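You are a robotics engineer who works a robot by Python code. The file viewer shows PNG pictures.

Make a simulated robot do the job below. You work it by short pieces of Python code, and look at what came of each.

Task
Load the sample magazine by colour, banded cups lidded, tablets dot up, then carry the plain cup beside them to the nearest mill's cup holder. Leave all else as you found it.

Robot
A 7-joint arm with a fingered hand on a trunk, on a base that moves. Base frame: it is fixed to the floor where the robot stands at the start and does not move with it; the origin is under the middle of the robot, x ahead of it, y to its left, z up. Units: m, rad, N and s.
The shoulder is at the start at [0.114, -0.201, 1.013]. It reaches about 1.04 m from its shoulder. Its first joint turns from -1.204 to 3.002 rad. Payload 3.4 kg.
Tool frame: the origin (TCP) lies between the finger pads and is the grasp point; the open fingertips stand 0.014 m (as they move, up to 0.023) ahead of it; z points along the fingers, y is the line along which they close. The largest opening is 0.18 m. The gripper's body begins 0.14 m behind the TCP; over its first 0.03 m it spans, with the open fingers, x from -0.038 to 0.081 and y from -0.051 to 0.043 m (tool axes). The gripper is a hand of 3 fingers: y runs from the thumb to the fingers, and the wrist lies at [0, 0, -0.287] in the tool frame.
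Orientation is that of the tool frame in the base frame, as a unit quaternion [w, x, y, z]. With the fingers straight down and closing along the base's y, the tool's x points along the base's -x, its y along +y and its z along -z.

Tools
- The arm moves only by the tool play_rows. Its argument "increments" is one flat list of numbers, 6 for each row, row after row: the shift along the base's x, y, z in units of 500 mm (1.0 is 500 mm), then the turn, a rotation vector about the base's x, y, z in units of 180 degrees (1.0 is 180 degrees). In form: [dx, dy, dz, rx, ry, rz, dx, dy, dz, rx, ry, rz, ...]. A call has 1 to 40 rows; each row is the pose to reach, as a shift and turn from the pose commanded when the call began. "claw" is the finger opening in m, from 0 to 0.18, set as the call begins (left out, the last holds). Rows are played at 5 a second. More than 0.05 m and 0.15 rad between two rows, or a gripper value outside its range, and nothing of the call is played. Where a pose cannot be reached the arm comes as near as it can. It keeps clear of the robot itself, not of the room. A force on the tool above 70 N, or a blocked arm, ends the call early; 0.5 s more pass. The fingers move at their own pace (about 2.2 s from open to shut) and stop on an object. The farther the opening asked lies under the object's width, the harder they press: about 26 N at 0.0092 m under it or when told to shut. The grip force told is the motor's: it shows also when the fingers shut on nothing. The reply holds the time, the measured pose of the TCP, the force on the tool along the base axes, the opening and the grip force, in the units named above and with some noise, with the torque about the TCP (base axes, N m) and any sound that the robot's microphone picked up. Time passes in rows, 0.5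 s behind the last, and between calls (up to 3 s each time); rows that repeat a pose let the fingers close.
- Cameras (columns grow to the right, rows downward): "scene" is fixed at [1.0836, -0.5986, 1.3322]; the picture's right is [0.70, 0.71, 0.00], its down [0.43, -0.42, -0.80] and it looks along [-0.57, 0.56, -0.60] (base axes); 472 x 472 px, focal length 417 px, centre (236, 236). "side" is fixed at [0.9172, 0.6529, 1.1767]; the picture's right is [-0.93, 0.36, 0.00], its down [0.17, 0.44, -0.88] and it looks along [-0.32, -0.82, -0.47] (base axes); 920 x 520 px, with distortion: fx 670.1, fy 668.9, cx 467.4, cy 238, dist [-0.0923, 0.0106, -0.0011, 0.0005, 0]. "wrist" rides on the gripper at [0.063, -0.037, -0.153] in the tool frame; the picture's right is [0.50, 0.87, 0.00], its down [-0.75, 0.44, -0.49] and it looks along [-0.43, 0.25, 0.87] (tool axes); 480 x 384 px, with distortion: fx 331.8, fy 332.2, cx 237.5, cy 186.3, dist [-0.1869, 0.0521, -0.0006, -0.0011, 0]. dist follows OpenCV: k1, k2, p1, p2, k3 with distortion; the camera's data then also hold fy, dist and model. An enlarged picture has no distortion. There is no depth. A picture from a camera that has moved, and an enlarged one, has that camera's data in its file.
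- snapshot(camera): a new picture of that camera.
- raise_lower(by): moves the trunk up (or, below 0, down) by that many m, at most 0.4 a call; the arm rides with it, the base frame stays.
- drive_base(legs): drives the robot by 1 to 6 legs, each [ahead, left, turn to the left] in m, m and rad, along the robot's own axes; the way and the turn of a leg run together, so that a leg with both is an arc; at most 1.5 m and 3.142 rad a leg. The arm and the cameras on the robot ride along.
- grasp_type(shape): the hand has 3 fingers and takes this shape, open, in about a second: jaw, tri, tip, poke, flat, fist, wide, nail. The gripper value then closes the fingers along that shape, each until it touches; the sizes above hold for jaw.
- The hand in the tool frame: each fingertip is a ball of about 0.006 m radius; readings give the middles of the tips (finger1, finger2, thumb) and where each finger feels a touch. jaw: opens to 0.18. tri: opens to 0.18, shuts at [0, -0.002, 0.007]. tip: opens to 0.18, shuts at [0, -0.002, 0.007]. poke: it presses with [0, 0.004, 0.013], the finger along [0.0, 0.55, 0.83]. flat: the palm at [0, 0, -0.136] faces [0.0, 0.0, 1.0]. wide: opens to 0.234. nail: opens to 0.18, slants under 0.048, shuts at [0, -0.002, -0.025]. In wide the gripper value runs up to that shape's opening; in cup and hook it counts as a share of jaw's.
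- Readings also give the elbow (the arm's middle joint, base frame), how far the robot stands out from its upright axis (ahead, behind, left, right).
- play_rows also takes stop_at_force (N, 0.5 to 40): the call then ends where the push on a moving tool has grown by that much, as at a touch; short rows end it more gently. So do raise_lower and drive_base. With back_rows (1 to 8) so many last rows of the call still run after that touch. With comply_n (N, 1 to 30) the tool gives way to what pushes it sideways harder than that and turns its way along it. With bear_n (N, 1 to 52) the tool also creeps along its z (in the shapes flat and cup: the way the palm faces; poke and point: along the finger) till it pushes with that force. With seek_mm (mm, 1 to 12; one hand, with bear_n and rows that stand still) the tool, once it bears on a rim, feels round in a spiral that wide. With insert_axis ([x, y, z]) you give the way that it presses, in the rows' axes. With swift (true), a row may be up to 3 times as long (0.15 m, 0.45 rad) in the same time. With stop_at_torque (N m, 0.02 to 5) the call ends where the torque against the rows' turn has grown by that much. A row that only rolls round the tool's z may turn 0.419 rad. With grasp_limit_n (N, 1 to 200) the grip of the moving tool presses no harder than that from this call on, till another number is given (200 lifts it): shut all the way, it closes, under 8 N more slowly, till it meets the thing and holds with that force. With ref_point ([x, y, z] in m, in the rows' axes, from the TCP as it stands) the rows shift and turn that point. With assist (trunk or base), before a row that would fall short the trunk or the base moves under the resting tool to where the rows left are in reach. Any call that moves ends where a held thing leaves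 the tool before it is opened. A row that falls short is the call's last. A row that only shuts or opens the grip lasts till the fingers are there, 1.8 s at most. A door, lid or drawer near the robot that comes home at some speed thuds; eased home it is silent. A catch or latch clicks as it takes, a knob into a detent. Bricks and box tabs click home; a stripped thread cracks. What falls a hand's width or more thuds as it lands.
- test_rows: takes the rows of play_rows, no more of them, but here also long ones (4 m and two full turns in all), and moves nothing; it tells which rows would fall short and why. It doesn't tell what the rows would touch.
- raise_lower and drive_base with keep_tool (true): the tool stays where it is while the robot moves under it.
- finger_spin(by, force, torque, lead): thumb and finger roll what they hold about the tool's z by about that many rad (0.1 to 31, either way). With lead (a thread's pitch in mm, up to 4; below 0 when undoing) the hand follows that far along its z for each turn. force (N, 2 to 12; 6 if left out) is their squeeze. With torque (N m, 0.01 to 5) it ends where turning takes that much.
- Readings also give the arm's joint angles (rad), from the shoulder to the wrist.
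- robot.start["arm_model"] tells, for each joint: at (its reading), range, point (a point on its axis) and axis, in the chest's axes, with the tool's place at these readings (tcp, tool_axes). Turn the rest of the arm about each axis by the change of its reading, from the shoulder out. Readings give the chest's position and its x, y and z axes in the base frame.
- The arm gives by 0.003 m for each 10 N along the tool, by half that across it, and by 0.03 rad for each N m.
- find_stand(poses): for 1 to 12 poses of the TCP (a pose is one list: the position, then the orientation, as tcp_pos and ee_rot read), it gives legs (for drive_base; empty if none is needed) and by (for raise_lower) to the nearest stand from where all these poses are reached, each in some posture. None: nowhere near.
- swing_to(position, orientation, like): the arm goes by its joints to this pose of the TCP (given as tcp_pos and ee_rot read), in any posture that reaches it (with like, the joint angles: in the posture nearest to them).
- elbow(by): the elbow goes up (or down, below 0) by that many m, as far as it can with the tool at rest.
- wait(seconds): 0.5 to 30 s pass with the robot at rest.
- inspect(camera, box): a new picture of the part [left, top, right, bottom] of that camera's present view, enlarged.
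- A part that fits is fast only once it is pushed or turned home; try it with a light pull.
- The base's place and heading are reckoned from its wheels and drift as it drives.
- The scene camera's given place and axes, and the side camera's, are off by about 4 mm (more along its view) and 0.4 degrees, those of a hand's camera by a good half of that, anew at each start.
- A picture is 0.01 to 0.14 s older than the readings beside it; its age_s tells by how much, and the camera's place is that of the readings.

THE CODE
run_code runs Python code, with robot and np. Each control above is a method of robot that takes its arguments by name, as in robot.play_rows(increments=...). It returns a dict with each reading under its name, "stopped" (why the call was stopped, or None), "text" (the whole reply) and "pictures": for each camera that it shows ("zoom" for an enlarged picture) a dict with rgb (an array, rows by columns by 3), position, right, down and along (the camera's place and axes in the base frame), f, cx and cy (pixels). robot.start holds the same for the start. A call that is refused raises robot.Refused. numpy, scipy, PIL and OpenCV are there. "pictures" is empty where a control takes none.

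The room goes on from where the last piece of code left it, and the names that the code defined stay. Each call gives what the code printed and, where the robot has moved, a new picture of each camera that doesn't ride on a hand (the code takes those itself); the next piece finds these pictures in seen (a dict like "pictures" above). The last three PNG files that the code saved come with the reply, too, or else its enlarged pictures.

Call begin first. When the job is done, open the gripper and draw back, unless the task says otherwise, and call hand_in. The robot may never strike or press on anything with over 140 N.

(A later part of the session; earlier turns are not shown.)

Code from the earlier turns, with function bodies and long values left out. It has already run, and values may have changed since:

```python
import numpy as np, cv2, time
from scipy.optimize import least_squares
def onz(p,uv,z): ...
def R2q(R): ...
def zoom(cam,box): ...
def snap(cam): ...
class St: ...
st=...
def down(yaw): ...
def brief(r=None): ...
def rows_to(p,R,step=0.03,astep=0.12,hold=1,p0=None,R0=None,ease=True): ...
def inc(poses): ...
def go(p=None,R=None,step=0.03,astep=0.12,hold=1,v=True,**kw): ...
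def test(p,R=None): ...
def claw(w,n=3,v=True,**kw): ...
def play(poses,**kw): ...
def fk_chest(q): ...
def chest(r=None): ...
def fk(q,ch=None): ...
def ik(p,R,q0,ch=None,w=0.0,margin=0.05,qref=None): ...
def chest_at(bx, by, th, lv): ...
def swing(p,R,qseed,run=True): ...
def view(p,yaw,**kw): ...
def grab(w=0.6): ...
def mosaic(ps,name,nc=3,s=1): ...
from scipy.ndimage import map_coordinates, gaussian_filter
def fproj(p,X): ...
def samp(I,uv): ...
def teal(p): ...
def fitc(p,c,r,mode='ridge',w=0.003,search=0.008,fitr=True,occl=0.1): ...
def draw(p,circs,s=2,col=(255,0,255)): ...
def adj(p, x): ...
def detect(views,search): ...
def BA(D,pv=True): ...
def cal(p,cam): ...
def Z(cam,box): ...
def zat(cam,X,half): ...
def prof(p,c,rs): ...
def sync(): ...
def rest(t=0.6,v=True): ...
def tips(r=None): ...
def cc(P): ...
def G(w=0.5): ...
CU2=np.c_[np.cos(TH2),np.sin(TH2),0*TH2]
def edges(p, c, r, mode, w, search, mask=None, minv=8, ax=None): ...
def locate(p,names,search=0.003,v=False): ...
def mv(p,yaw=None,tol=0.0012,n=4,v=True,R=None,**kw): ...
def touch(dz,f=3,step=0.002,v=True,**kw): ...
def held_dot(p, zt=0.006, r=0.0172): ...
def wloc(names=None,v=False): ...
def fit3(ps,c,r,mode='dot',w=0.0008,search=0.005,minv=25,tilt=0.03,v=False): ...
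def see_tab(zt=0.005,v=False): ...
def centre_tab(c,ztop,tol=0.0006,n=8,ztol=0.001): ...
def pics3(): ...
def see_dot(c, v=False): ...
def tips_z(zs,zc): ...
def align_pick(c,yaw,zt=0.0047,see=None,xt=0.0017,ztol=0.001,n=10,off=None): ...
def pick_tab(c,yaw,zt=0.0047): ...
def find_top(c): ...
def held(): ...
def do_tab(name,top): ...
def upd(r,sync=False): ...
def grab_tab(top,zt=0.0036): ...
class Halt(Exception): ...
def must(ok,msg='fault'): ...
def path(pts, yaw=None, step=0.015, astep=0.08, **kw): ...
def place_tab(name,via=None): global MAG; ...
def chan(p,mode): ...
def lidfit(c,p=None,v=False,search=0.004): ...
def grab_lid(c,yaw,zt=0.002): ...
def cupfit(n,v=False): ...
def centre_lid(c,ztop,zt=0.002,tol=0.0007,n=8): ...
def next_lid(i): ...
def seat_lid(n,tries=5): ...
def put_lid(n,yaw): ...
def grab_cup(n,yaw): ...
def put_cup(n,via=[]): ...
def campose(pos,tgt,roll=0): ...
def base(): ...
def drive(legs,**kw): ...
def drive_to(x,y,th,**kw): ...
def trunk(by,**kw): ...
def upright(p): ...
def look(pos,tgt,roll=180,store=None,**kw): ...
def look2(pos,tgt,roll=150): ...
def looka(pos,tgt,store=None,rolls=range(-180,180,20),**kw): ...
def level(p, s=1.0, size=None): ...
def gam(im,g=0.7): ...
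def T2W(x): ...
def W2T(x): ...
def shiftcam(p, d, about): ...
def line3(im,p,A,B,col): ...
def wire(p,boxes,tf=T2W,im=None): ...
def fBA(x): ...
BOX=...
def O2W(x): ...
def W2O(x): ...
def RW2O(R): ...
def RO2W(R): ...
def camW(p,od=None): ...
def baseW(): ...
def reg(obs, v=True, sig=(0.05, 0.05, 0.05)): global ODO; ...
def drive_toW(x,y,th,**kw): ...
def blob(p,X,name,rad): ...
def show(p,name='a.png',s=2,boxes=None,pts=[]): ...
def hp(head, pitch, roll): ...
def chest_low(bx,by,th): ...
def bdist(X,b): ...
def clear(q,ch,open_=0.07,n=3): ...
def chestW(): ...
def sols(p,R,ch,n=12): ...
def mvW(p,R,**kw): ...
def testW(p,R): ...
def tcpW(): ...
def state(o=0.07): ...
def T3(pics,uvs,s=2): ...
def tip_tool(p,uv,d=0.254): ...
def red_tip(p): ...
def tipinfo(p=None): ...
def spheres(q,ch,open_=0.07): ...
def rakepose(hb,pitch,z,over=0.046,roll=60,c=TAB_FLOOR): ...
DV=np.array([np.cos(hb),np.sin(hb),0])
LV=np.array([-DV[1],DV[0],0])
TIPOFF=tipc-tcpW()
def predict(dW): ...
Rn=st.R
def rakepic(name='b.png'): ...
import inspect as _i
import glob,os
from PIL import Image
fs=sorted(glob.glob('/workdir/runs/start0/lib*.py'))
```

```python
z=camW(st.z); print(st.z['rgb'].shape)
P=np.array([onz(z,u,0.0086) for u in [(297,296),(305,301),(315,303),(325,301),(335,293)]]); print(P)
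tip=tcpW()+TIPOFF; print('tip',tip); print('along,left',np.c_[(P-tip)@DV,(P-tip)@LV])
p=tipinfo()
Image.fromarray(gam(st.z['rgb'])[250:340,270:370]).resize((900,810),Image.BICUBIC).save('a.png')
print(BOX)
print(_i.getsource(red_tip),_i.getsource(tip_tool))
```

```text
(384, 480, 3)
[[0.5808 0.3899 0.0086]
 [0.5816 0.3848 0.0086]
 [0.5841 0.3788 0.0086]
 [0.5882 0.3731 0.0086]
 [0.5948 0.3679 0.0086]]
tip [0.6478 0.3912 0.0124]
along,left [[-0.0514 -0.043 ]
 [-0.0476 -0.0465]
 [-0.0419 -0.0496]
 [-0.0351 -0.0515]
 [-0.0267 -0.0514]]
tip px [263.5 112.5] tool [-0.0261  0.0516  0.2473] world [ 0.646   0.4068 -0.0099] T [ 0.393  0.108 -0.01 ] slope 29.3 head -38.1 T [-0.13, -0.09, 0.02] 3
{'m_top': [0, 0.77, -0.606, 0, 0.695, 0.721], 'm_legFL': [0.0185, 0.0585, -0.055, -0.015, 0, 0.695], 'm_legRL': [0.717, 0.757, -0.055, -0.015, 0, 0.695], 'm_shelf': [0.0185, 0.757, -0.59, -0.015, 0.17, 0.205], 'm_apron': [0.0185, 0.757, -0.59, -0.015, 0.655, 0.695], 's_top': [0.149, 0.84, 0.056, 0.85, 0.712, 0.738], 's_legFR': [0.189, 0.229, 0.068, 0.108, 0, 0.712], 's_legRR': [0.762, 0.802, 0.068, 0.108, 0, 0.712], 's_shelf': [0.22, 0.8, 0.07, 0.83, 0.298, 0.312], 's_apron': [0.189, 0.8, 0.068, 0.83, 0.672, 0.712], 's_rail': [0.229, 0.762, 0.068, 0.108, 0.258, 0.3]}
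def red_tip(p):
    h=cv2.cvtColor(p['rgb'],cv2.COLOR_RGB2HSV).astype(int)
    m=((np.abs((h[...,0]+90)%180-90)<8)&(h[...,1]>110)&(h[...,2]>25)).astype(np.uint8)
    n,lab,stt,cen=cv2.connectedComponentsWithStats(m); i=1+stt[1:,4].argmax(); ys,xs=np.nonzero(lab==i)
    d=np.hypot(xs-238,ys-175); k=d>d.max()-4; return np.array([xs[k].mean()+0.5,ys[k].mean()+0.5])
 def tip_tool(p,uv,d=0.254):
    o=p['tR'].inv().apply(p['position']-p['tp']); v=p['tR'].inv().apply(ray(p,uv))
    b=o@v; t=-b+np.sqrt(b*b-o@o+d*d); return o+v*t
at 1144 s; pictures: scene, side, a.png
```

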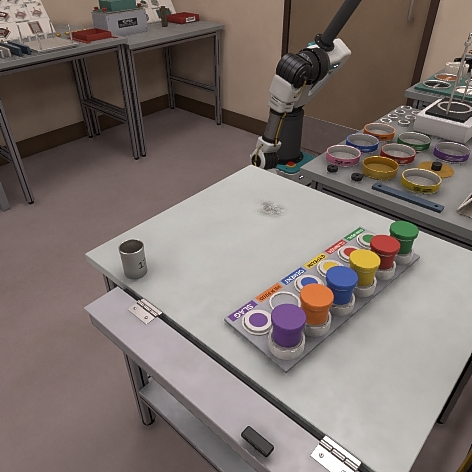

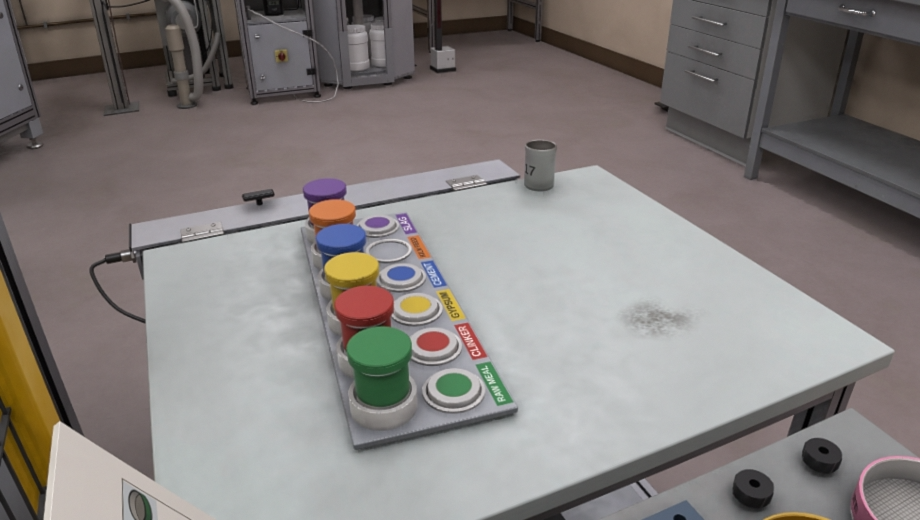

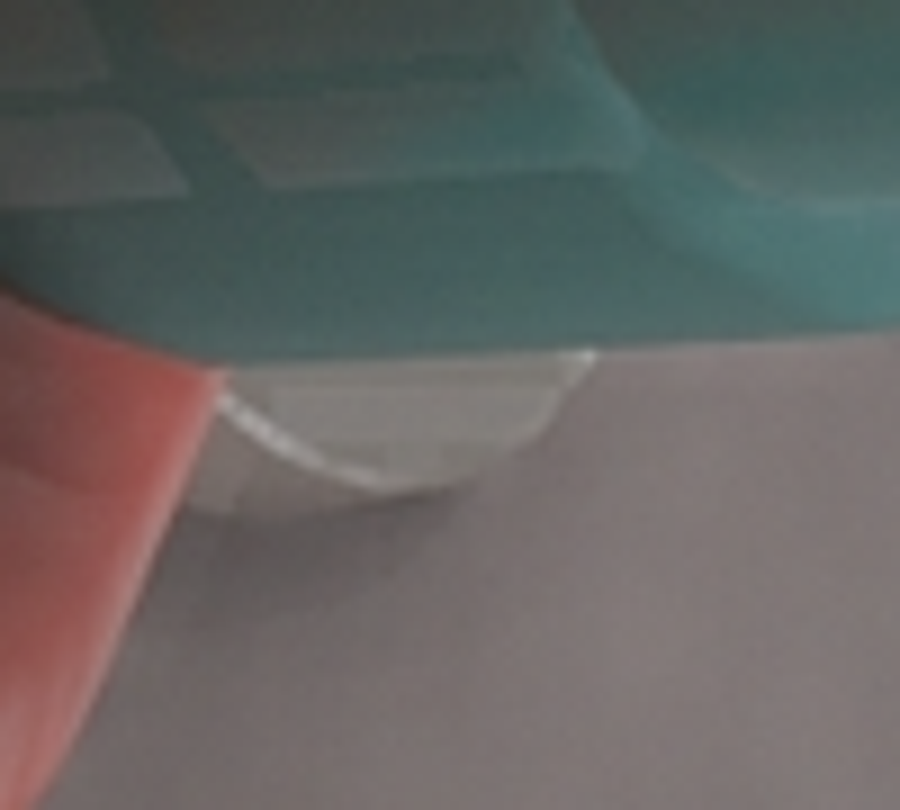

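```python
t=tcpW(); t[2]=0.115
a=t+DV*0.012+LV*0.004; go(W2O(a),Rn,step=0.005,stop_at_force=6)
b=a+[0,0,0.028]; go(W2O(b),Rn,step=0.005,stop_at_force=6); i1=rakepic(); tipinfo()
c=b+DV*0.022-LV*0.036; print(predict(c-tcpW())); go(W2O(c),Rn,step=0.005,stop_at_force=6); i2=rakepic(); tipinfo()
mosaic([i1,i2],'a.png',2)
```

```text
t 1145.4 pos [0.487, 0.3548, 0.1152] dp [0.7 1.3 0.2] dR [ 0.005  0.002 -0.001] F [0.4, -0.5, -0.3] T [-0.07, -0.06, -0.05] gap 0.0247 gf 25.8 stop None touch: [[0.0123, 0.006, 0.0052], [-0.0095, 0.0058, 0.0096], [-0.0001, -0.0155, 0.0089]]
t 1147.4 pos [0.4867, 0.355, 0.1423] dp [ 0.4  1.5 -0.7] dR [0.006 0.006 0.003] F [-1.0, 0.6, -2.1] T [0.11, 0.08, -0.01] gap 0.0246 gf 26.7 stop None touch: [[0.0119, 0.0062, 0.0051], [-0.0087, 0.0048, 0.0103], [0.0002, -0.0141, 0.0094]]
t 1147.9 pos [0.4866, 0.3548, 0.1423] dp [ 0.3  1.3 -0.7] dR [0.002 0.005 0.002] F [0.0, 0.3, -2.5] T [0.07, 0.11, -0.04] gap 0.0246 gf 26.2 stop None touch: [[0.0118, 0.006, 0.0053], [-0.009, 0.006, 0.0102], [0.0007, -0.0134, 0.0089]]
tip px [256.  117.2] tool [-0.0344  0.048   0.247 ] world [0.6526 0.4049 0.0098] T [0.4   0.106 0.01 ] slope 31.5 head -38.7 T [0.11, 0.07, -0.02] 3
[(0.054, 's_shelf', 'cam'), (0.067, 's_legFR', 'finger'), (0.107, 's_rail', 'finger')]
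t 1151.1 pos [0.4735, 0.3128, 0.1428] dp [ 0.3 -0.6 -0.2] dR [0.001 0.001 0.003] F [-0.1, 0.4, -1.9] T [0.12, 0.08, 0.0] gap 0.0247 gf 25.8 stop None touch: [[0.0122, 0.0053, 0.0049], [-0.0094, 0.0051, 0.0094], [-0.0001, -0.0136, 0.0088]]
t 1151.6 pos [0.4737, 0.3123, 0.1423] dp [ 0.5 -1.1 -0.7] dR [-0.001  0.001  0.002] F [0.2, -0.9, -2.6] T [0.13, 0.12, -0.01] gap 0.0247 gf 26.2 stop None touch: [[0.0117, 0.0058, 0.0039], [-0.0085, 0.0044, 0.01], [0.0003, -0.0143, 0.0097]]
tip px [255.  117.8] tool [-0.0355  0.048   0.2469] world [0.6477 0.3607 0.0087] T [0.393 0.062 0.009] slope 31.4 head -38.8 T [0.13, 0.08, 0.01] 3
at 1152 s; pictures: scene, side, a.png
```

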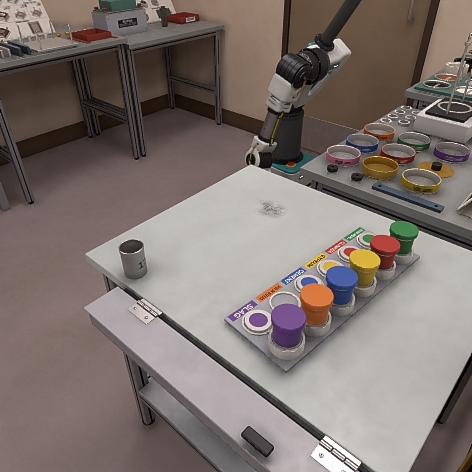

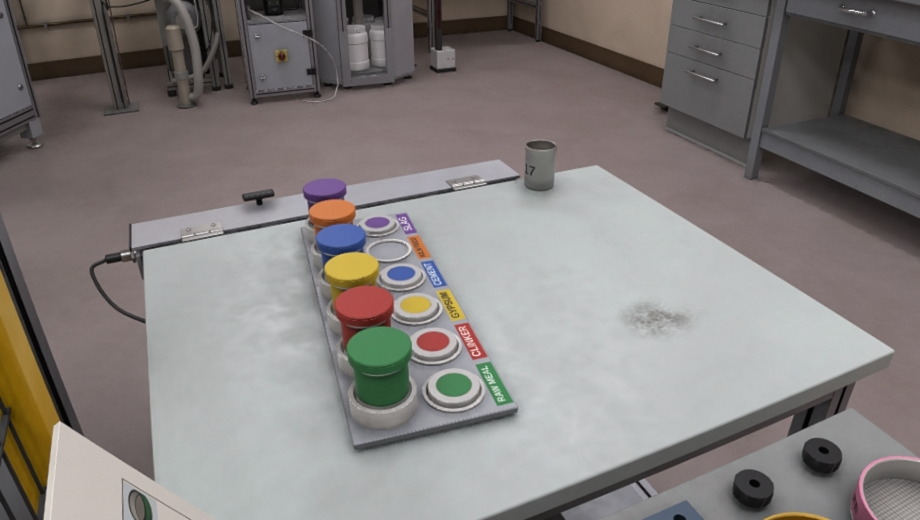

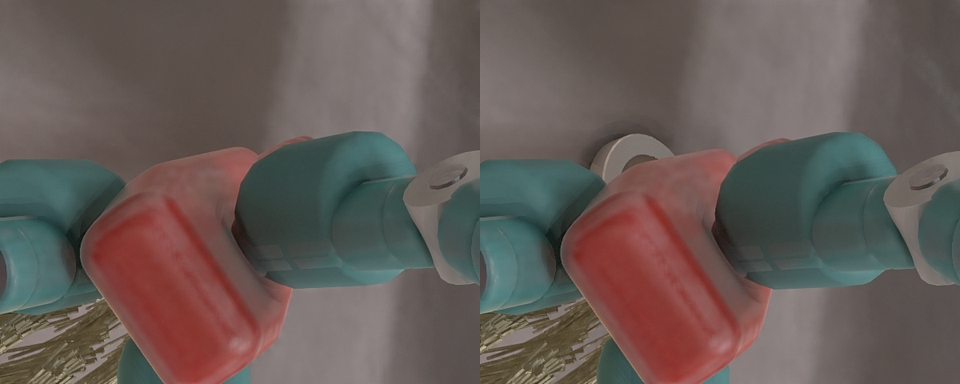

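```python
def tabfit(z,px,zt=0.0086,r=0.0255):
    P=np.array([onz(z,u,zt) for u in px]); cam=z['position']
    best=None
    for d in ([0.02,0],[-0.02,0],[0,0.02],[0,-0.02]):
        s=least_squares(lambda c: np.linalg.norm(P[:,:2]-c,axis=1)-r,P[:,:2].mean(0)+d)
        if best is None or s.cost<best.cost: best=s
    return np.r_[best.x,zt],best.fun
z=camW(st.z); c,e=tabfit(z,[(122,180),(123,160),(135,142),(157,133),(180,139),(194,151)]); print(c,e)
tip=tcpW()+TIPOFF; print('rel nominal tip',(c-tip)@DV,(c-tip)@LV)
t=tcpW(); t[2]=0.115
go(W2O(t),Rn,step=0.005,stop_at_force=6); i1=rakepic(); tipinfo()
t=t-DV*0.05; go(W2O(t),Rn,step=0.005,stop_at_force=6); i2=rakepic(); z2=st.z
mosaic([i1,i2],'a.png',2)
```

```text
[0.6094 0.3889 0.0086] [ 0.0001  0.0008 -0.0003 -0.0008  0.0001  0.0007]
rel nominal tip -0.06325442327013032 0.006024031009606792
t 1154.1 pos [0.4737, 0.3122, 0.1161] dp [-0.1 -0.5  1.1] dR [-0.003 -0.002  0.001] F [0.3, -0.2, -1.3] T [-0.05, -0.01, 0.0] gap 0.0247 gf 25.8 stop None touch: [[0.0114, 0.006, 0.0054], [-0.0092, 0.0064, 0.0097], [0.0001, -0.0142, 0.0088]]
t 1154.6 pos [0.4737, 0.3123, 0.1159] dp [-0.1 -0.4  0.9] dR [-0.003 -0.002  0.001] F [-0.7, -0.7, -1.4] T [-0.05, -0.01, -0.02] gap 0.0247 gf 26.3 stop None touch: [[0.012, 0.006, 0.005], [-0.0089, 0.0055, 0.0101], [-0.0005, -0.0143, 0.0091]]
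tip px [258.6 115.5] tool [-0.0312  0.051   0.2469] world [ 0.6503  0.3585 -0.0112] T [ 0.395  0.06  -0.011] slope 30.0 head -38.7 T [-0.02, -0.07, -0.01] 3
t 1158.0 pos [0.4412, 0.351, 0.1145] dp [-0.1  0.3 -0.5] dR [0.001 0.    0.003] F [0.7, -0.7, -1.9] T [-0.08, -0.09, 0.02] gap 0.0246 gf 25.6 stop None touch: [[0.012, 0.0062, 0.006], [-0.0081, 0.0061, 0.009], [-0.0003, -0.0148, 0.0078]]
t 1158.5 pos [0.4414, 0.3511, 0.1147] dp [ 0.1  0.4 -0.3] dR [0.001 0.    0.003] F [0.2, -0.7, -1.3] T [-0.09, -0.09, 0.0] gap 0.0246 gf 26.4 stop None touch: [[0.0125, 0.0062, 0.0047], [-0.0074, 0.0058, 0.0087], [-0.0002, -0.0149, 0.0086]]
at 1159 s; pictures: scene, side, a.png
```

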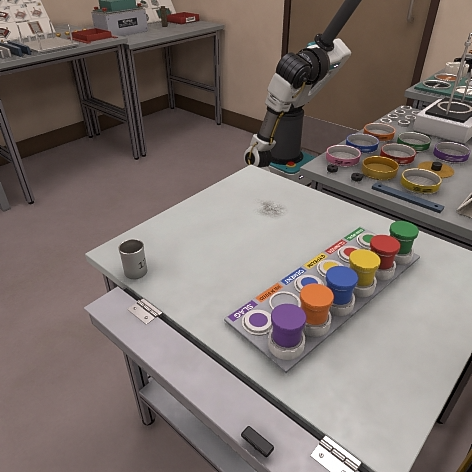

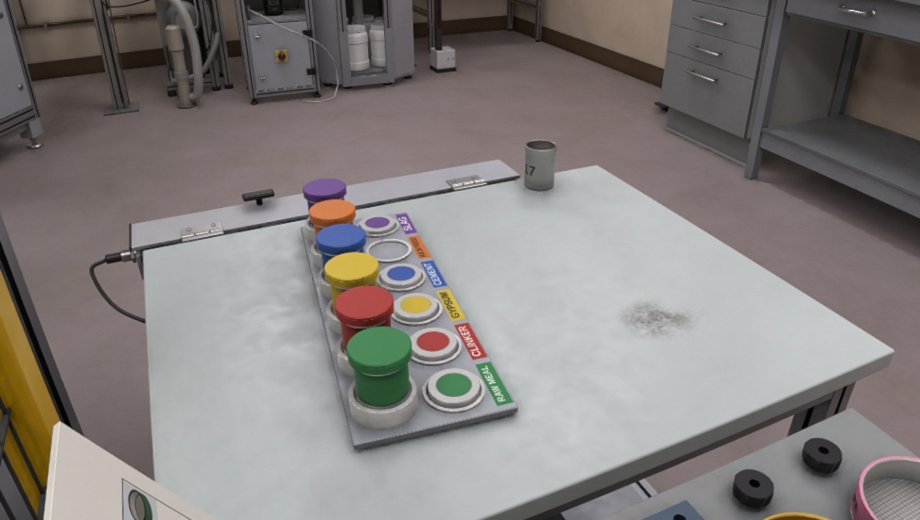

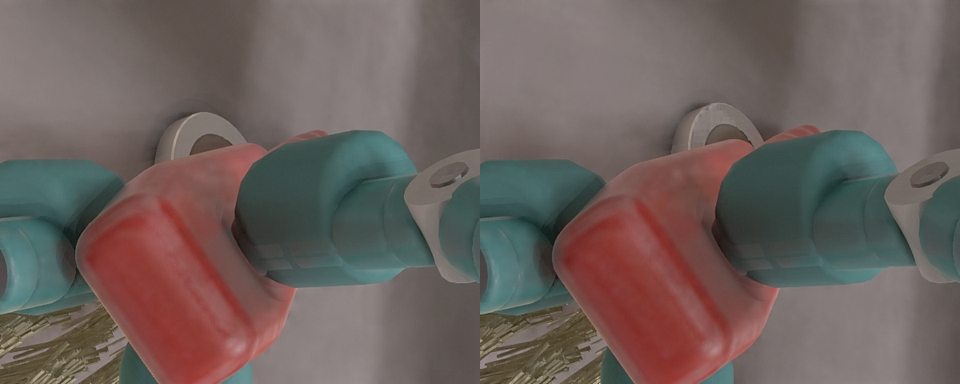

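```python
def tabauto(z,c0,zt=0.0086,r=0.0255,search=0.02):
    h=cv2.cvtColor(z['rgb'],cv2.COLOR_RGB2HSV).astype(int)
    bad=cv2.dilate((h[...,1]>75).astype(np.uint8),np.ones((7,7),np.uint8)).astype(float)
    I=gaussian_filter(z['rgb'][...,1].astype(float),1.0)
    g=np.arange(-search,search+1e-6,0.001); Gd=np.stack(np.meshgrid(g,g,[0]),-1).reshape(-1,3)+np.r_[c0[:2],zt]
    a=fproj(z,Gd[:,None]+CU2*(r-0.002)); b=fproj(z,Gd[:,None]+CU2*(r+0.002)); ok=(samp(bad,a)<0.1)&(samp(bad,b)<0.1)
    v=np.clip(samp(I,a)-samp(I,b),-10,25)*ok; s=v.sum(1); i=s.argmax()
    return Gd[i],s[i],ok[i].sum()
def rake_see(rel=(-0.045,0.005)):
    im=rakepic(); z=camW(st.z); tip=tcpW()+TIPOFF
    c,s,n=tabauto(z,tip+DV*rel[0]+LV*rel[1]); im=im.copy()
    for u in fproj(z,c+CU2*0.0255): cv2.circle(im,(int(u[0]),int(u[1])),1,(255,0,255),-1)
    print('tablet',c,'score',round(s),n,'rel',round((c-tip)@DV,4),round((c-tip)@LV,4)); st.tab=c
    return im,np.array([(c-tip)@DV,(c-tip)@LV]),s
ims=[]
im,rel,s=rake_see(); ims.append(im)
for k in range(3):
    t=tcpW(); t[2]=0.115; t=t-DV*0.025+LV*np.clip(0.6*(rel[1]-0.007),-0.004,0.006)
    r=go(W2O(t),Rn,step=0.005,stop_at_force=6,v=False); im,rel,s=rake_see(); ims.append(im)
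    if s<200 or r['stopped'] or r['short']: break
mosaic(ims,'a.png',2); print(st.r['joint angles'] if 'joint angles' in st.r else st.r.keys()); state(0.025)
```

```text
t 1159.0 pos [0.4414, 0.3511, 0.1147] dp [ 0.1  0.4 -0.3] dR [0.001 0.    0.003] F [0.6, 0.1, -0.6] T [-0.1, -0.06, -0.03] gap 0.0246 gf 25.7 stop None touch: [[0.0117, 0.0059, 0.0053], [-0.0082, 0.006, 0.0093], [0.0012, -0.0146, 0.0076]]
tablet [0.583  0.4114 0.0086] score 601 48 rel -0.0477 0.0067
t 1161.7 pos [0.4259, 0.3688, 0.1157] dp [ 0.9 -1.2  0.7] dR [ 0.003  0.001 -0.001] F [0.3, -0.5, -0.8] T [-0.07, -0.07, -0.02] gap 0.0246 gf 26.0 stop None touch: [[0.0124, 0.0064, 0.0042], [-0.0077, 0.0059, 0.0094], [0.0001, -0.014, 0.0082]]
tablet [0.5615 0.4259 0.0086] score 403 49 rel -0.05 0.0048
t 1164.1 pos [0.4087, 0.3875, 0.1156] dp [0.  0.5 0.6] dR [ 0.003 -0.001  0.004] F [-0.7, 0.2, -1.4] T [-0.07, -0.05, 0.02] gap 0.0246 gf 26.0 stop None touch: [[0.013, 0.0062, 0.0049], [-0.0088, 0.0051, 0.0092], [-0.0002, -0.0143, 0.0074]]
tablet [0.5421 0.4391 0.0086] score 370 49 rel -0.048 0.0039
t 1166.7 pos [0.392, 0.4054, 0.1153] dp [0.9 0.1 0.3] dR [ 0.003 -0.001  0.004] F [0.7, 0.0, -1.7] T [-0.05, -0.1, 0.01] gap 0.0247 gf 25.5 stop None touch: [[0.0116, 0.0059, 0.0048], [-0.0095, 0.0058, 0.0086], [-0.0003, -0.0139, 0.0082]]
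tablet [0.5184 0.4516 0.0086] score 318 46 rel -0.0498 -0.0002
[0.117, 0.15, 0.061, 1.166, -2.368, -0.354, -2.487]
tcpW [0.3812 0.5725 0.1153] q [ 0.12  0.15  0.06  1.17 -2.37 -0.35 -2.49] clear [(0.094, 'floor', 'finger'), (0.141, 's_shelf', 'finger'), (0.163, 's_legFR', 'finger')]
at 1167 s; pictures: scene, side, a.png
```

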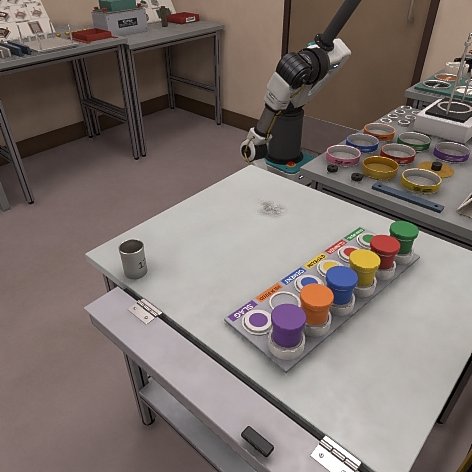

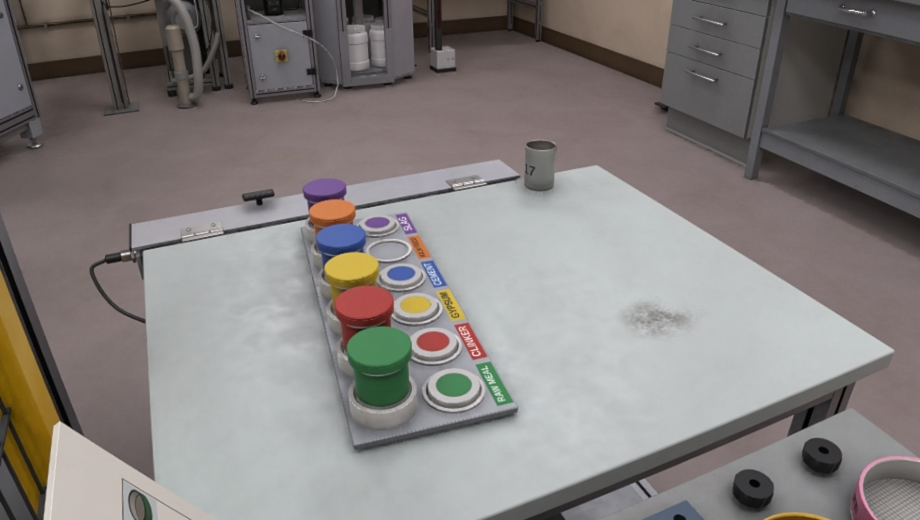

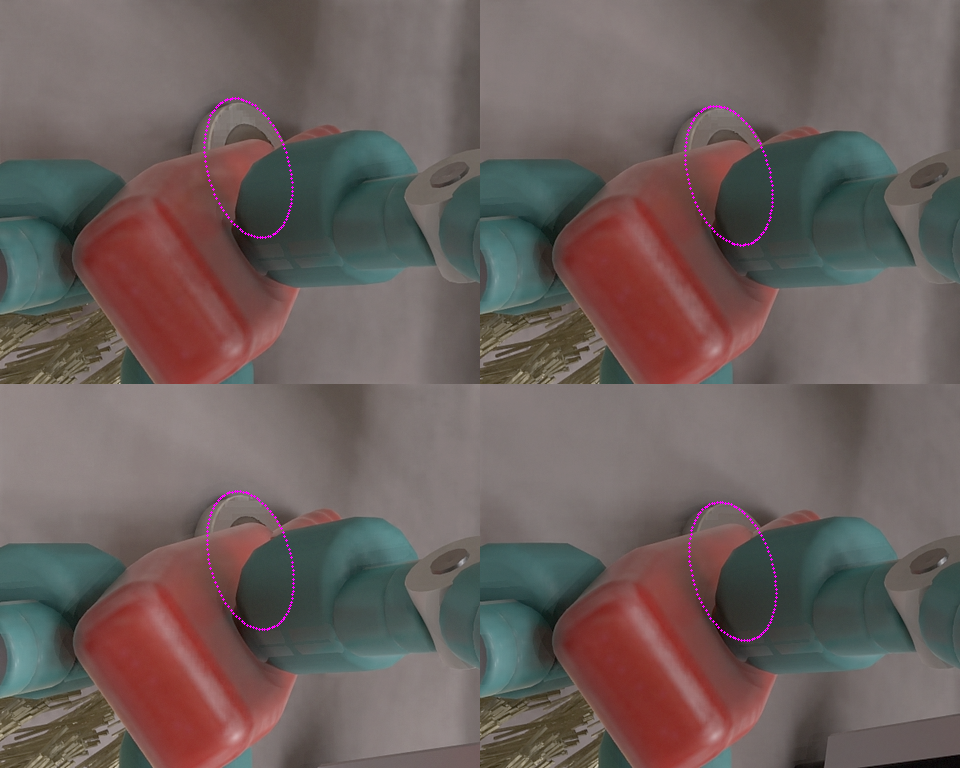

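```python
def rehook(rel,want=0.012):
    t=tcpW(); t[2]=0.115
    a=t+DV*0.014; go(W2O(a),Rn,step=0.005,stop_at_force=6,v=False)
    b=a+LV*(rel[1]-want)+[0,0,0.012]; go(W2O(b),Rn,step=0.005,stop_at_force=6,v=False)
    b[2]=0.115; go(W2O(b),Rn,step=0.005,stop_at_force=6,v=False)
def rake_see(rel=(-0.048,0.008)):
    p=G(); z=cal(zoom('wrist',[180,70,330,190]),'wrist'); z['tp']=p['tp']; z['tR']=p['tR']; st.z=z; im=gam(z['rgb']); z=camW(z); tip=tcpW()+TIPOFF
    c,s,n=tabauto(z,tip+DV*rel[0]+LV*rel[1]); im=im.copy()
    for u in fproj(z,c+CU2[::2]*0.0255): cv2.circle(im,(int(u[0]),int(u[1])),1,(255,0,255),-1)
    print('tablet',c,'score',round(s),n,'rel',round((c-tip)@DV,4),round((c-tip)@LV,4),'F',st.r['force']); st.tab=c
    return im,np.array([(c-tip)@DV,(c-tip)@LV]),s
ims=[]
rehook(rel); im,rel,s=rake_see((-0.058,0.012)); ims.append(im)
for k in range(3):
    t=tcpW(); t[2]=0.115; t=t-DV*0.03+LV*np.clip(0.8*(rel[1]-0.011),-0.006,0.006)
    r=go(W2O(t),Rn,step=0.005,stop_at_force=6,v=False); im,rel,s=rake_see(); ims.append(im)
    if s<200 or r['stopped'] or r['short']: break
mosaic(ims,'a.png',2); state(0.025)
```

```text
tablet [0.5187 0.4517 0.0086] score 586 47 rel -0.0658 0.0121 F [-0.2, 1.1, -1.2]
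tablet [0.5071 0.4599 0.0086] score 967 56 rel -0.0513 0.0105 F [0.0, 0.0, -2.4]
tablet [0.4879 0.4787 0.0086] score 970 61 rel -0.0472 0.015 F [0.3, -0.5, -0.8]
tablet [0.4891 0.4803 0.0086] score 974 61 rel -0.0471 0.0164 F [0.7, -0.7, -1.4]
tcpW [0.3393 0.59   0.1148] q [ 0.04  0.14  0.03  1.19 -2.37 -0.42 -2.48] clear [(0.093, 'floor', 'finger'), (0.171, 's_shelf', 'finger'), (0.196, 's_legFR', 'finger')]
at 1179 s; pictures: scene, side, a.png
```

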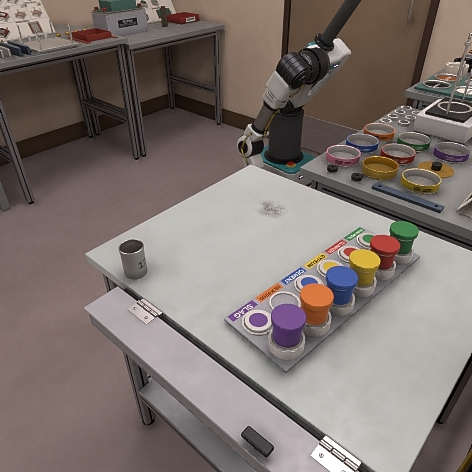

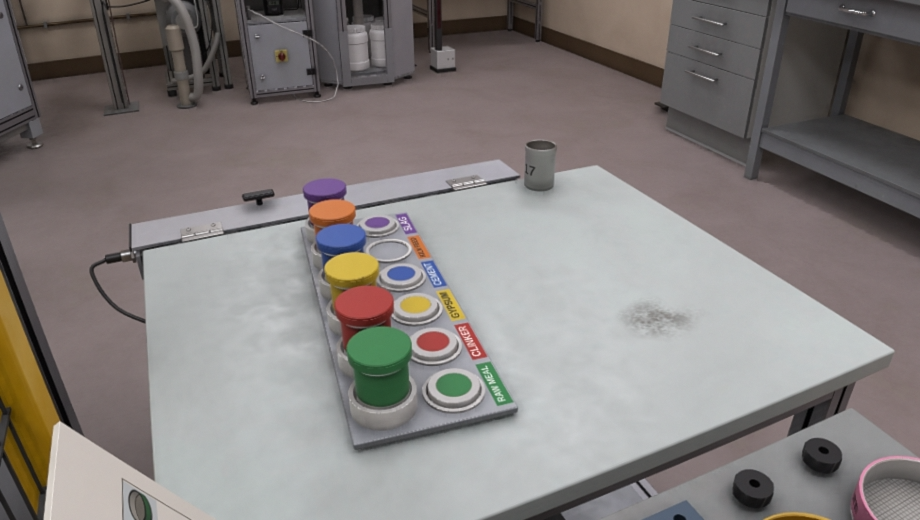

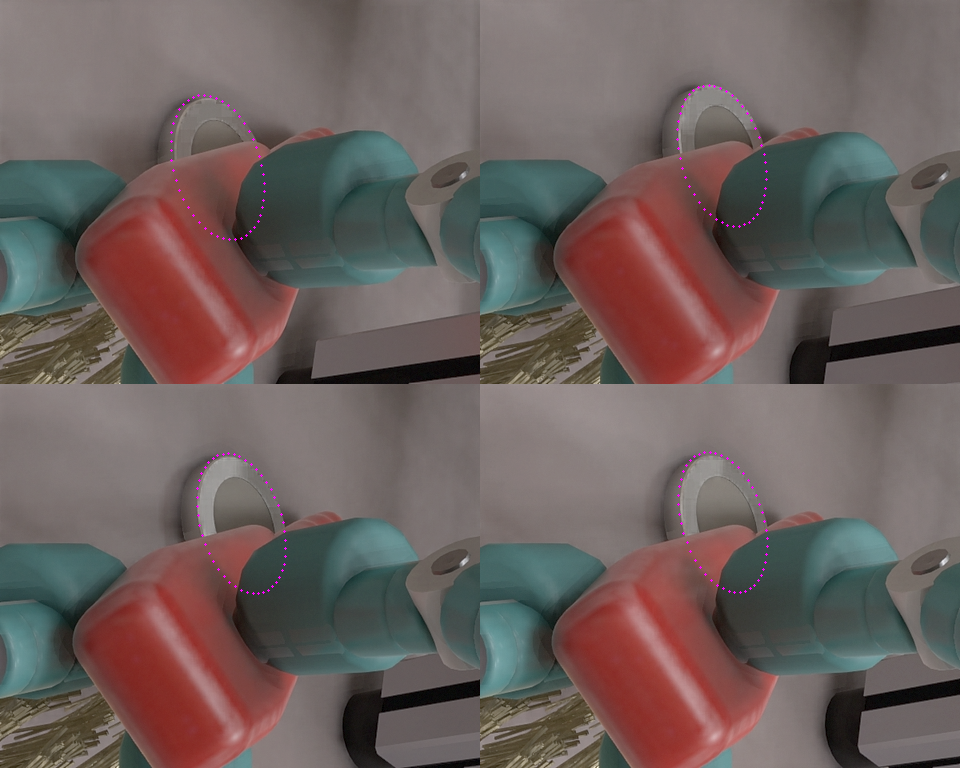

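```python
print(r['text'][:1500])
```

```text
t: 1178.5
tcp_pos: [0.3541, 0.4303, 0.1149]
ee_rot: [0.26, 0.869, -0.029, 0.419]
force: [-0.4, -1.0, -1.2]
ft_torque: [-0.14, -0.07, -0.03]
finger_gap: 0.0251
gripper_force: 26.2
shape: jaw
fingertips: [[0.0146, 0.0082, 0.0048], [-0.0092, 0.0062, 0.0042], [0.0004, -0.0131, 0.0057]]
touch: [[0.0113, 0.0057, 0.005], [-0.0087, 0.0061, 0.009], [0.0, -0.0137, 0.0078]]
joint angles: [0.044, 0.141, 0.031, 1.19, -2.37, -0.417, -2.475]
elbow: [-0.0787, 0.5935, 0.5414]
out of reach, approached as far as the arm can: row 3 (row 3: the arm would meet the robot's body; short by 0.006 m and 0.0 rad)
joints allow a turn about the tool's z of: [5.585, 0.0]
trunk travel left (down, up): [-0.002, 0.54]
robot x, y, heading: [-0.0385, 0.8449, -0.208]
stands out: [0.578, 0.271, 0.265, 0.36]
chest position: [0.127, 0.8107, 0.8954]
chest axes: [[0.8146, -0.1706, -0.5545], [0.2073, 0.9783, 0.0036], [0.5418, -0.1178, 0.8322]]
at 1179 s; pictures: none, as the robot has not moved
```

```python
t=tcpW(); t[2]=0.115; go(W2O(t+DV*0.012+LV*0.005),Rn,step=0.005,stop_at_force=6,v=False)
r=drive([[-0.23,0.09,0]],keep_tool=True); print(baseW()); state(0.025)
ims=[]; im,rel,s=rake_see((-0.058,0.012)); ims.append(im); print((st.R*Rn.inv()).as_rotvec())
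mosaic(ims,'a.png',2)
```

```text
base [-0.245, 0.9861, -0.204] tcp [0.3601, 0.4264, 0.1137] None []
[-0.3524  1.0251 -0.0176]
tcpW [0.3459 0.5872 0.1137] q [ 0.61  0.28 -0.02  0.74 -2.37 -0.25 -2.4 ] clear [(0.093, 'floor', 'finger'), (0.167, 's_shelf', 'finger'), (0.191, 's_legFR', 'finger')]
tablet [0.4927 0.4797 0.0086] score 983 63 rel -0.0511 0.0162 F [0.0, 0.4, -0.3]
[0.0015 0.003  0.0021]
at 1186 s; pictures: scene, side, a.png
```

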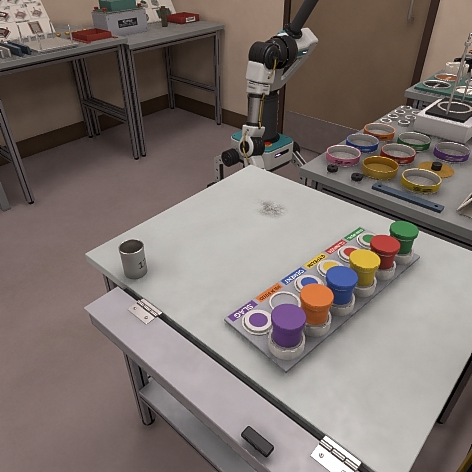

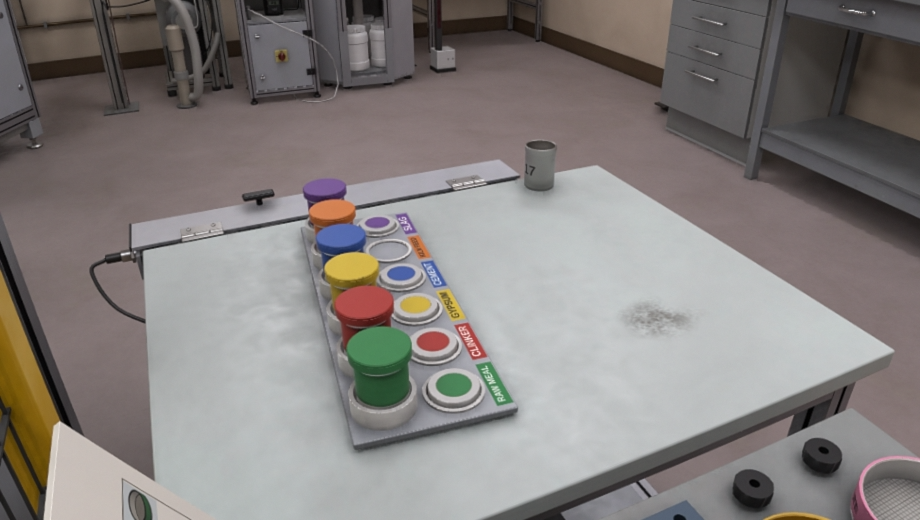

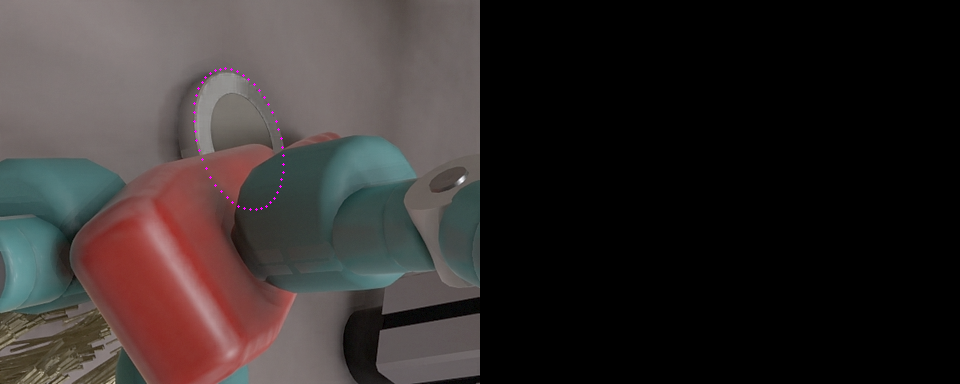

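```python
ims=[]
for k in range(8):
    if abs(rel[1]-0.010)>0.0055: rehook(rel,0.010); rel[1]=0.010
    t=tcpW(); t[2]=0.115; t=t-DV*0.03+LV*np.clip(0.8*(rel[1]-0.010),-0.006,0.006)
    r=go(W2O(t),Rn,step=0.005,stop_at_force=6,v=False); im,rel,s=rake_see(); ims.append(im)
    if s<200 or r['stopped'] or r['short']: brief(r); break
mosaic(ims[-4:],'a.png',2); state(0.025)
```

```text
tablet [0.4884 0.4844 0.0086] score 1111 65 rel -0.0396 0.0135 F [0.0, -1.0, -1.2]
tablet [0.4688 0.5052 0.0086] score 1366 65 rel -0.0379 0.0162 F [0.4, 0.1, -1.3]
tablet [0.4524 0.5238 0.0086] score 1382 64 rel -0.0441 0.0175 F [0.6, -0.6, -1.6]
tablet [0.4447 0.5341 0.0086] score 1272 67 rel -0.038 0.0147 F [0.5, -1.3, -1.6]
tablet [0.4299 0.5566 0.0086] score 693 61 rel -0.0324 0.0205 F [0.3, -1.0, -1.0]
tablet [0.4205 0.5764 0.0086] score 834 60 rel -0.0337 0.0221 F [-0.1, 0.0, -1.5]
tablet [0.4123 0.5919 0.0086] score 885 65 rel -0.0312 0.019 F [-0.7, -0.4, -1.5]
tablet [0.4022 0.6118 0.0086] score 1375 62 rel -0.033 0.0213 F [0.1, -0.2, 0.0]
tcpW [0.2384 0.7265 0.1163] q [ 0.3   0.    0.09  1.06 -2.33 -0.34 -2.7 ] clear [(0.096, 'floor', 'finger'), (0.241, 's_shelf', 'finger'), (0.365, 's_legFR', 'finger')]
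at 1237 s; pictures: scene, side, a.png
```

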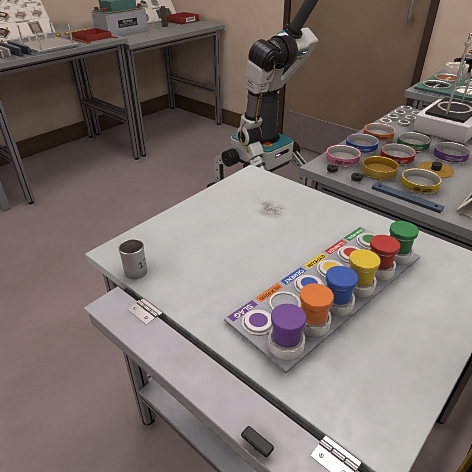

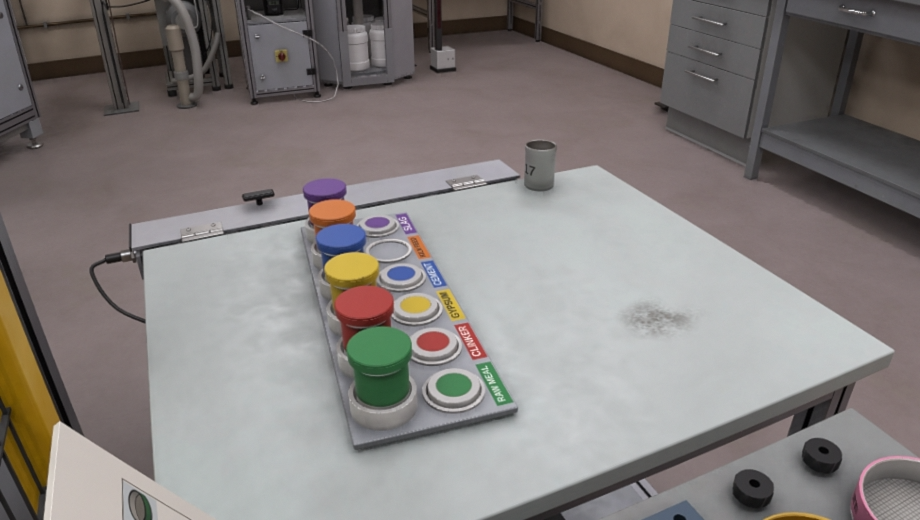

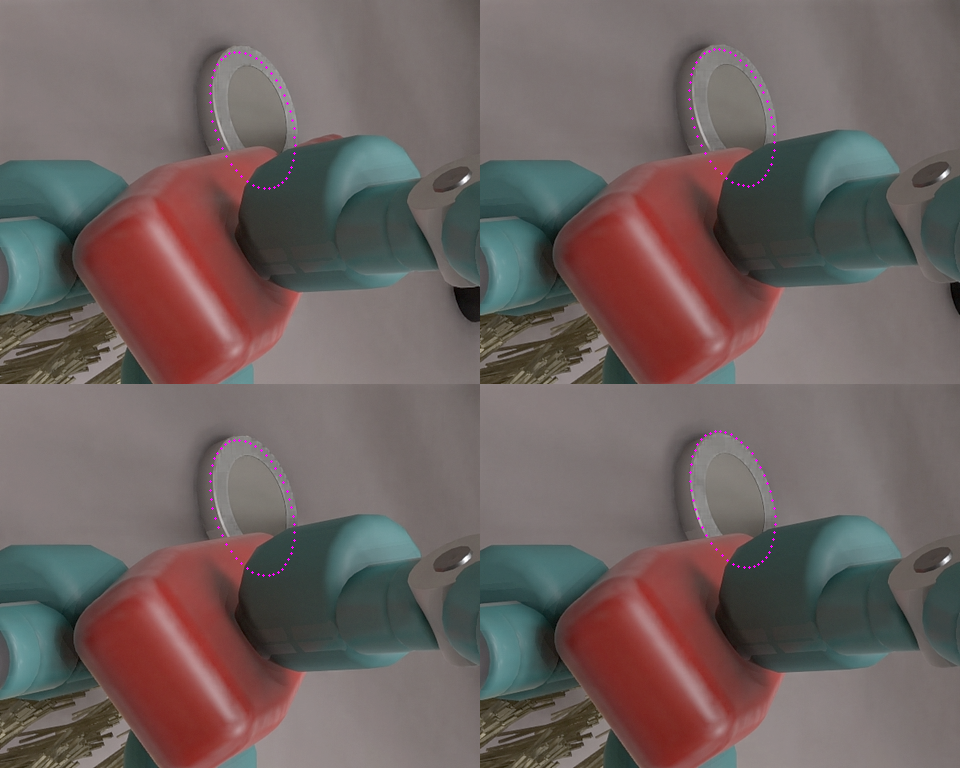

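```python
p=G(); brief(); print(st.r['fingertips'])
Image.fromarray(gam(p['rgb'])).resize((960,768)).save('b.png')
rehook(rel,0.002); ims=[]; im,rel,s=rake_see((-0.045,0.002)); ims.append(im)
t=tcpW(); t[2]=0.115; t=t-DV*0.035
r=go(W2O(t),Rn,step=0.005,stop_at_force=6,v=False); im,rel,s=rake_see((-0.04,0.002)); ims.append(im)
mosaic(ims,'a.png',2); state(0.025)
```

```text
t 1237.8 pos [0.2803, 0.5831, 0.1163] dp [-1.4  0.3  1.3] dR [-0.004 -0.001 -0.002] F [-1.0, -0.6, -2.6] T [-0.08, -0.07, 0.01] gap 0.0242 gf 25.8 stop None touch: [[0.0124, 0.0068, 0.0054], [-0.0078, 0.0062, 0.0099], [-0.0005, -0.0137, 0.009]]
[[0.0147, 0.008, 0.005], [-0.0093, 0.0064, 0.0051], [0.0004, -0.0131, 0.0057]]
tablet [0.4026 0.6123 0.0086] score 735 55 rel -0.0455 0.0042 F [0.2, -0.1, -1.4]
tablet [0.3861 0.6305 0.0086] score 952 68 rel -0.0328 0.009 F [0.6, -0.9, -1.1]
tcpW [0.2298 0.7549 0.1162] q [ 0.28 -0.04  0.08  1.07 -2.33 -0.37 -2.73] clear [(0.095, 'floor', 'finger'), (0.246, 's_shelf', 'finger'), (0.392, 's_legFR', 'finger')]
at 1246 s; pictures: scene, side, b.png, a.png
```

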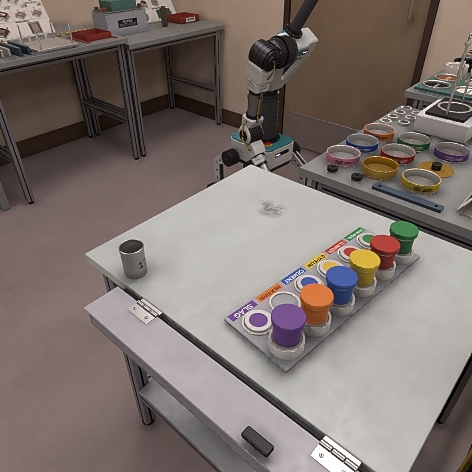

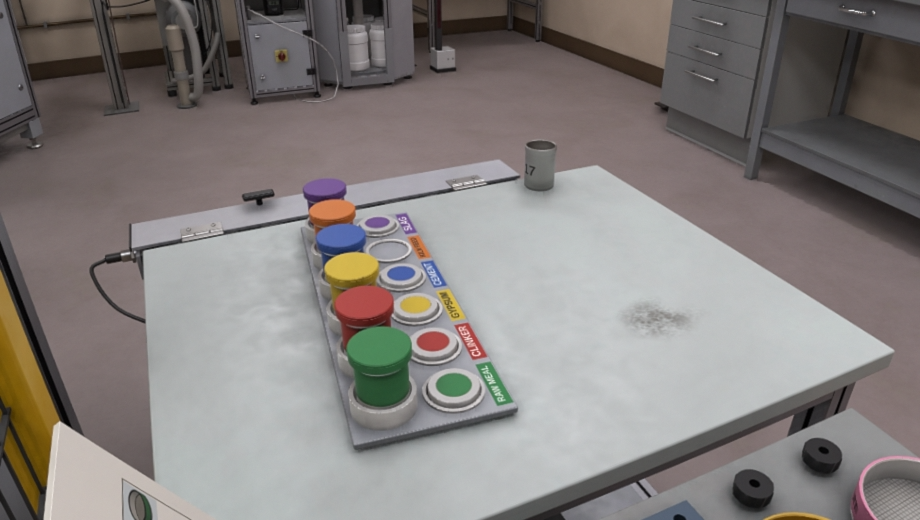

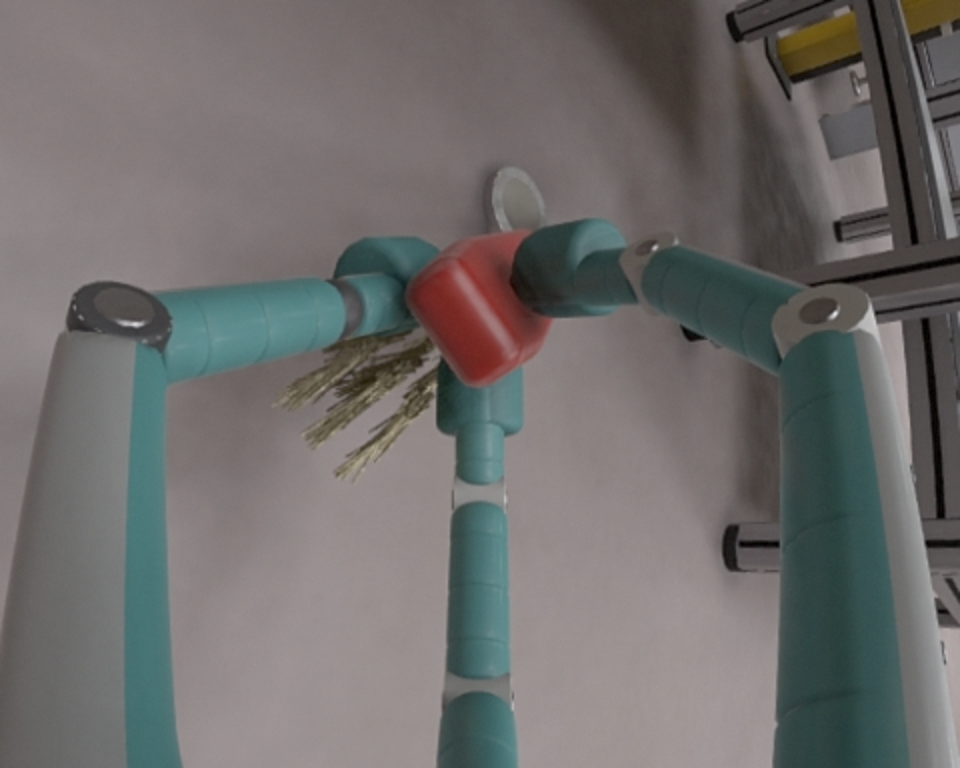

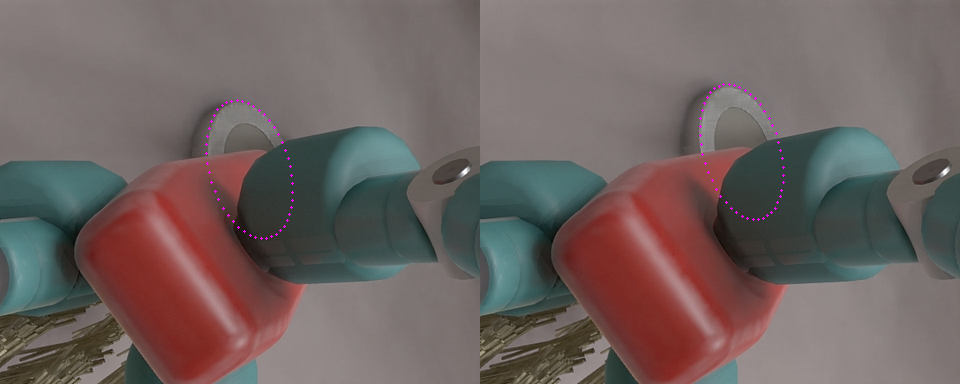

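```python
rehook(rel,-0.006); ims=[]
for k in range(3):
    t=tcpW(); t[2]=0.115; t=t-DV*0.033-LV*0.002
    r=go(W2O(t),Rn,step=0.005,stop_at_force=6,v=False); im,rel,s=rake_see((-0.035,-0.004)); ims.append(im)
    if r['stopped'] or r['short']: brief(r); break
mosaic(ims,'a.png',2); state(0.025)
```

```text
tablet [0.3617 0.6423 0.0086] score 422 45 rel -0.0369 -0.0081 F [1.3, -1.8, -0.7]
tablet [0.3316 0.6551 0.0086] score 44 26 rel -0.0337 -0.012 F [0.5, 0.2, -1.3]
tablet [0.3211 0.6548 0.0086] score 11 32 rel -0.0186 -0.0164 F [1.2, -0.8, -1.9]
t 1262.2 pos [0.228, 0.676, 0.1166] dp [0. 0. 0.] dR [0. 0. 0.] F [0.7, -1.0, -2.2] T [-0.01, -0.05, 0.06] gap 0.0243 gf 25.9 stop None touch: [[0.0138, 0.0062, 0.005], [-0.0079, 0.0065, 0.0085], [0.0009, -0.0141, 0.0077]] out of reach, approached as far as the arm can: row 7 (row 7: the arm would meet the robot's body; short by 0.005 m and 0.0 rad)
tcpW [0.1698 0.808  0.1164] q [ 1.19  0.3  -2.54  1.24 -0.17 -1.57 -2.34] clear [(0.094, 'floor', 'finger'), (0.297, 's_shelf', 'finger'), (0.305, 's_top', 'elbow')]
at 1263 s; pictures: scene, side, a.png
```

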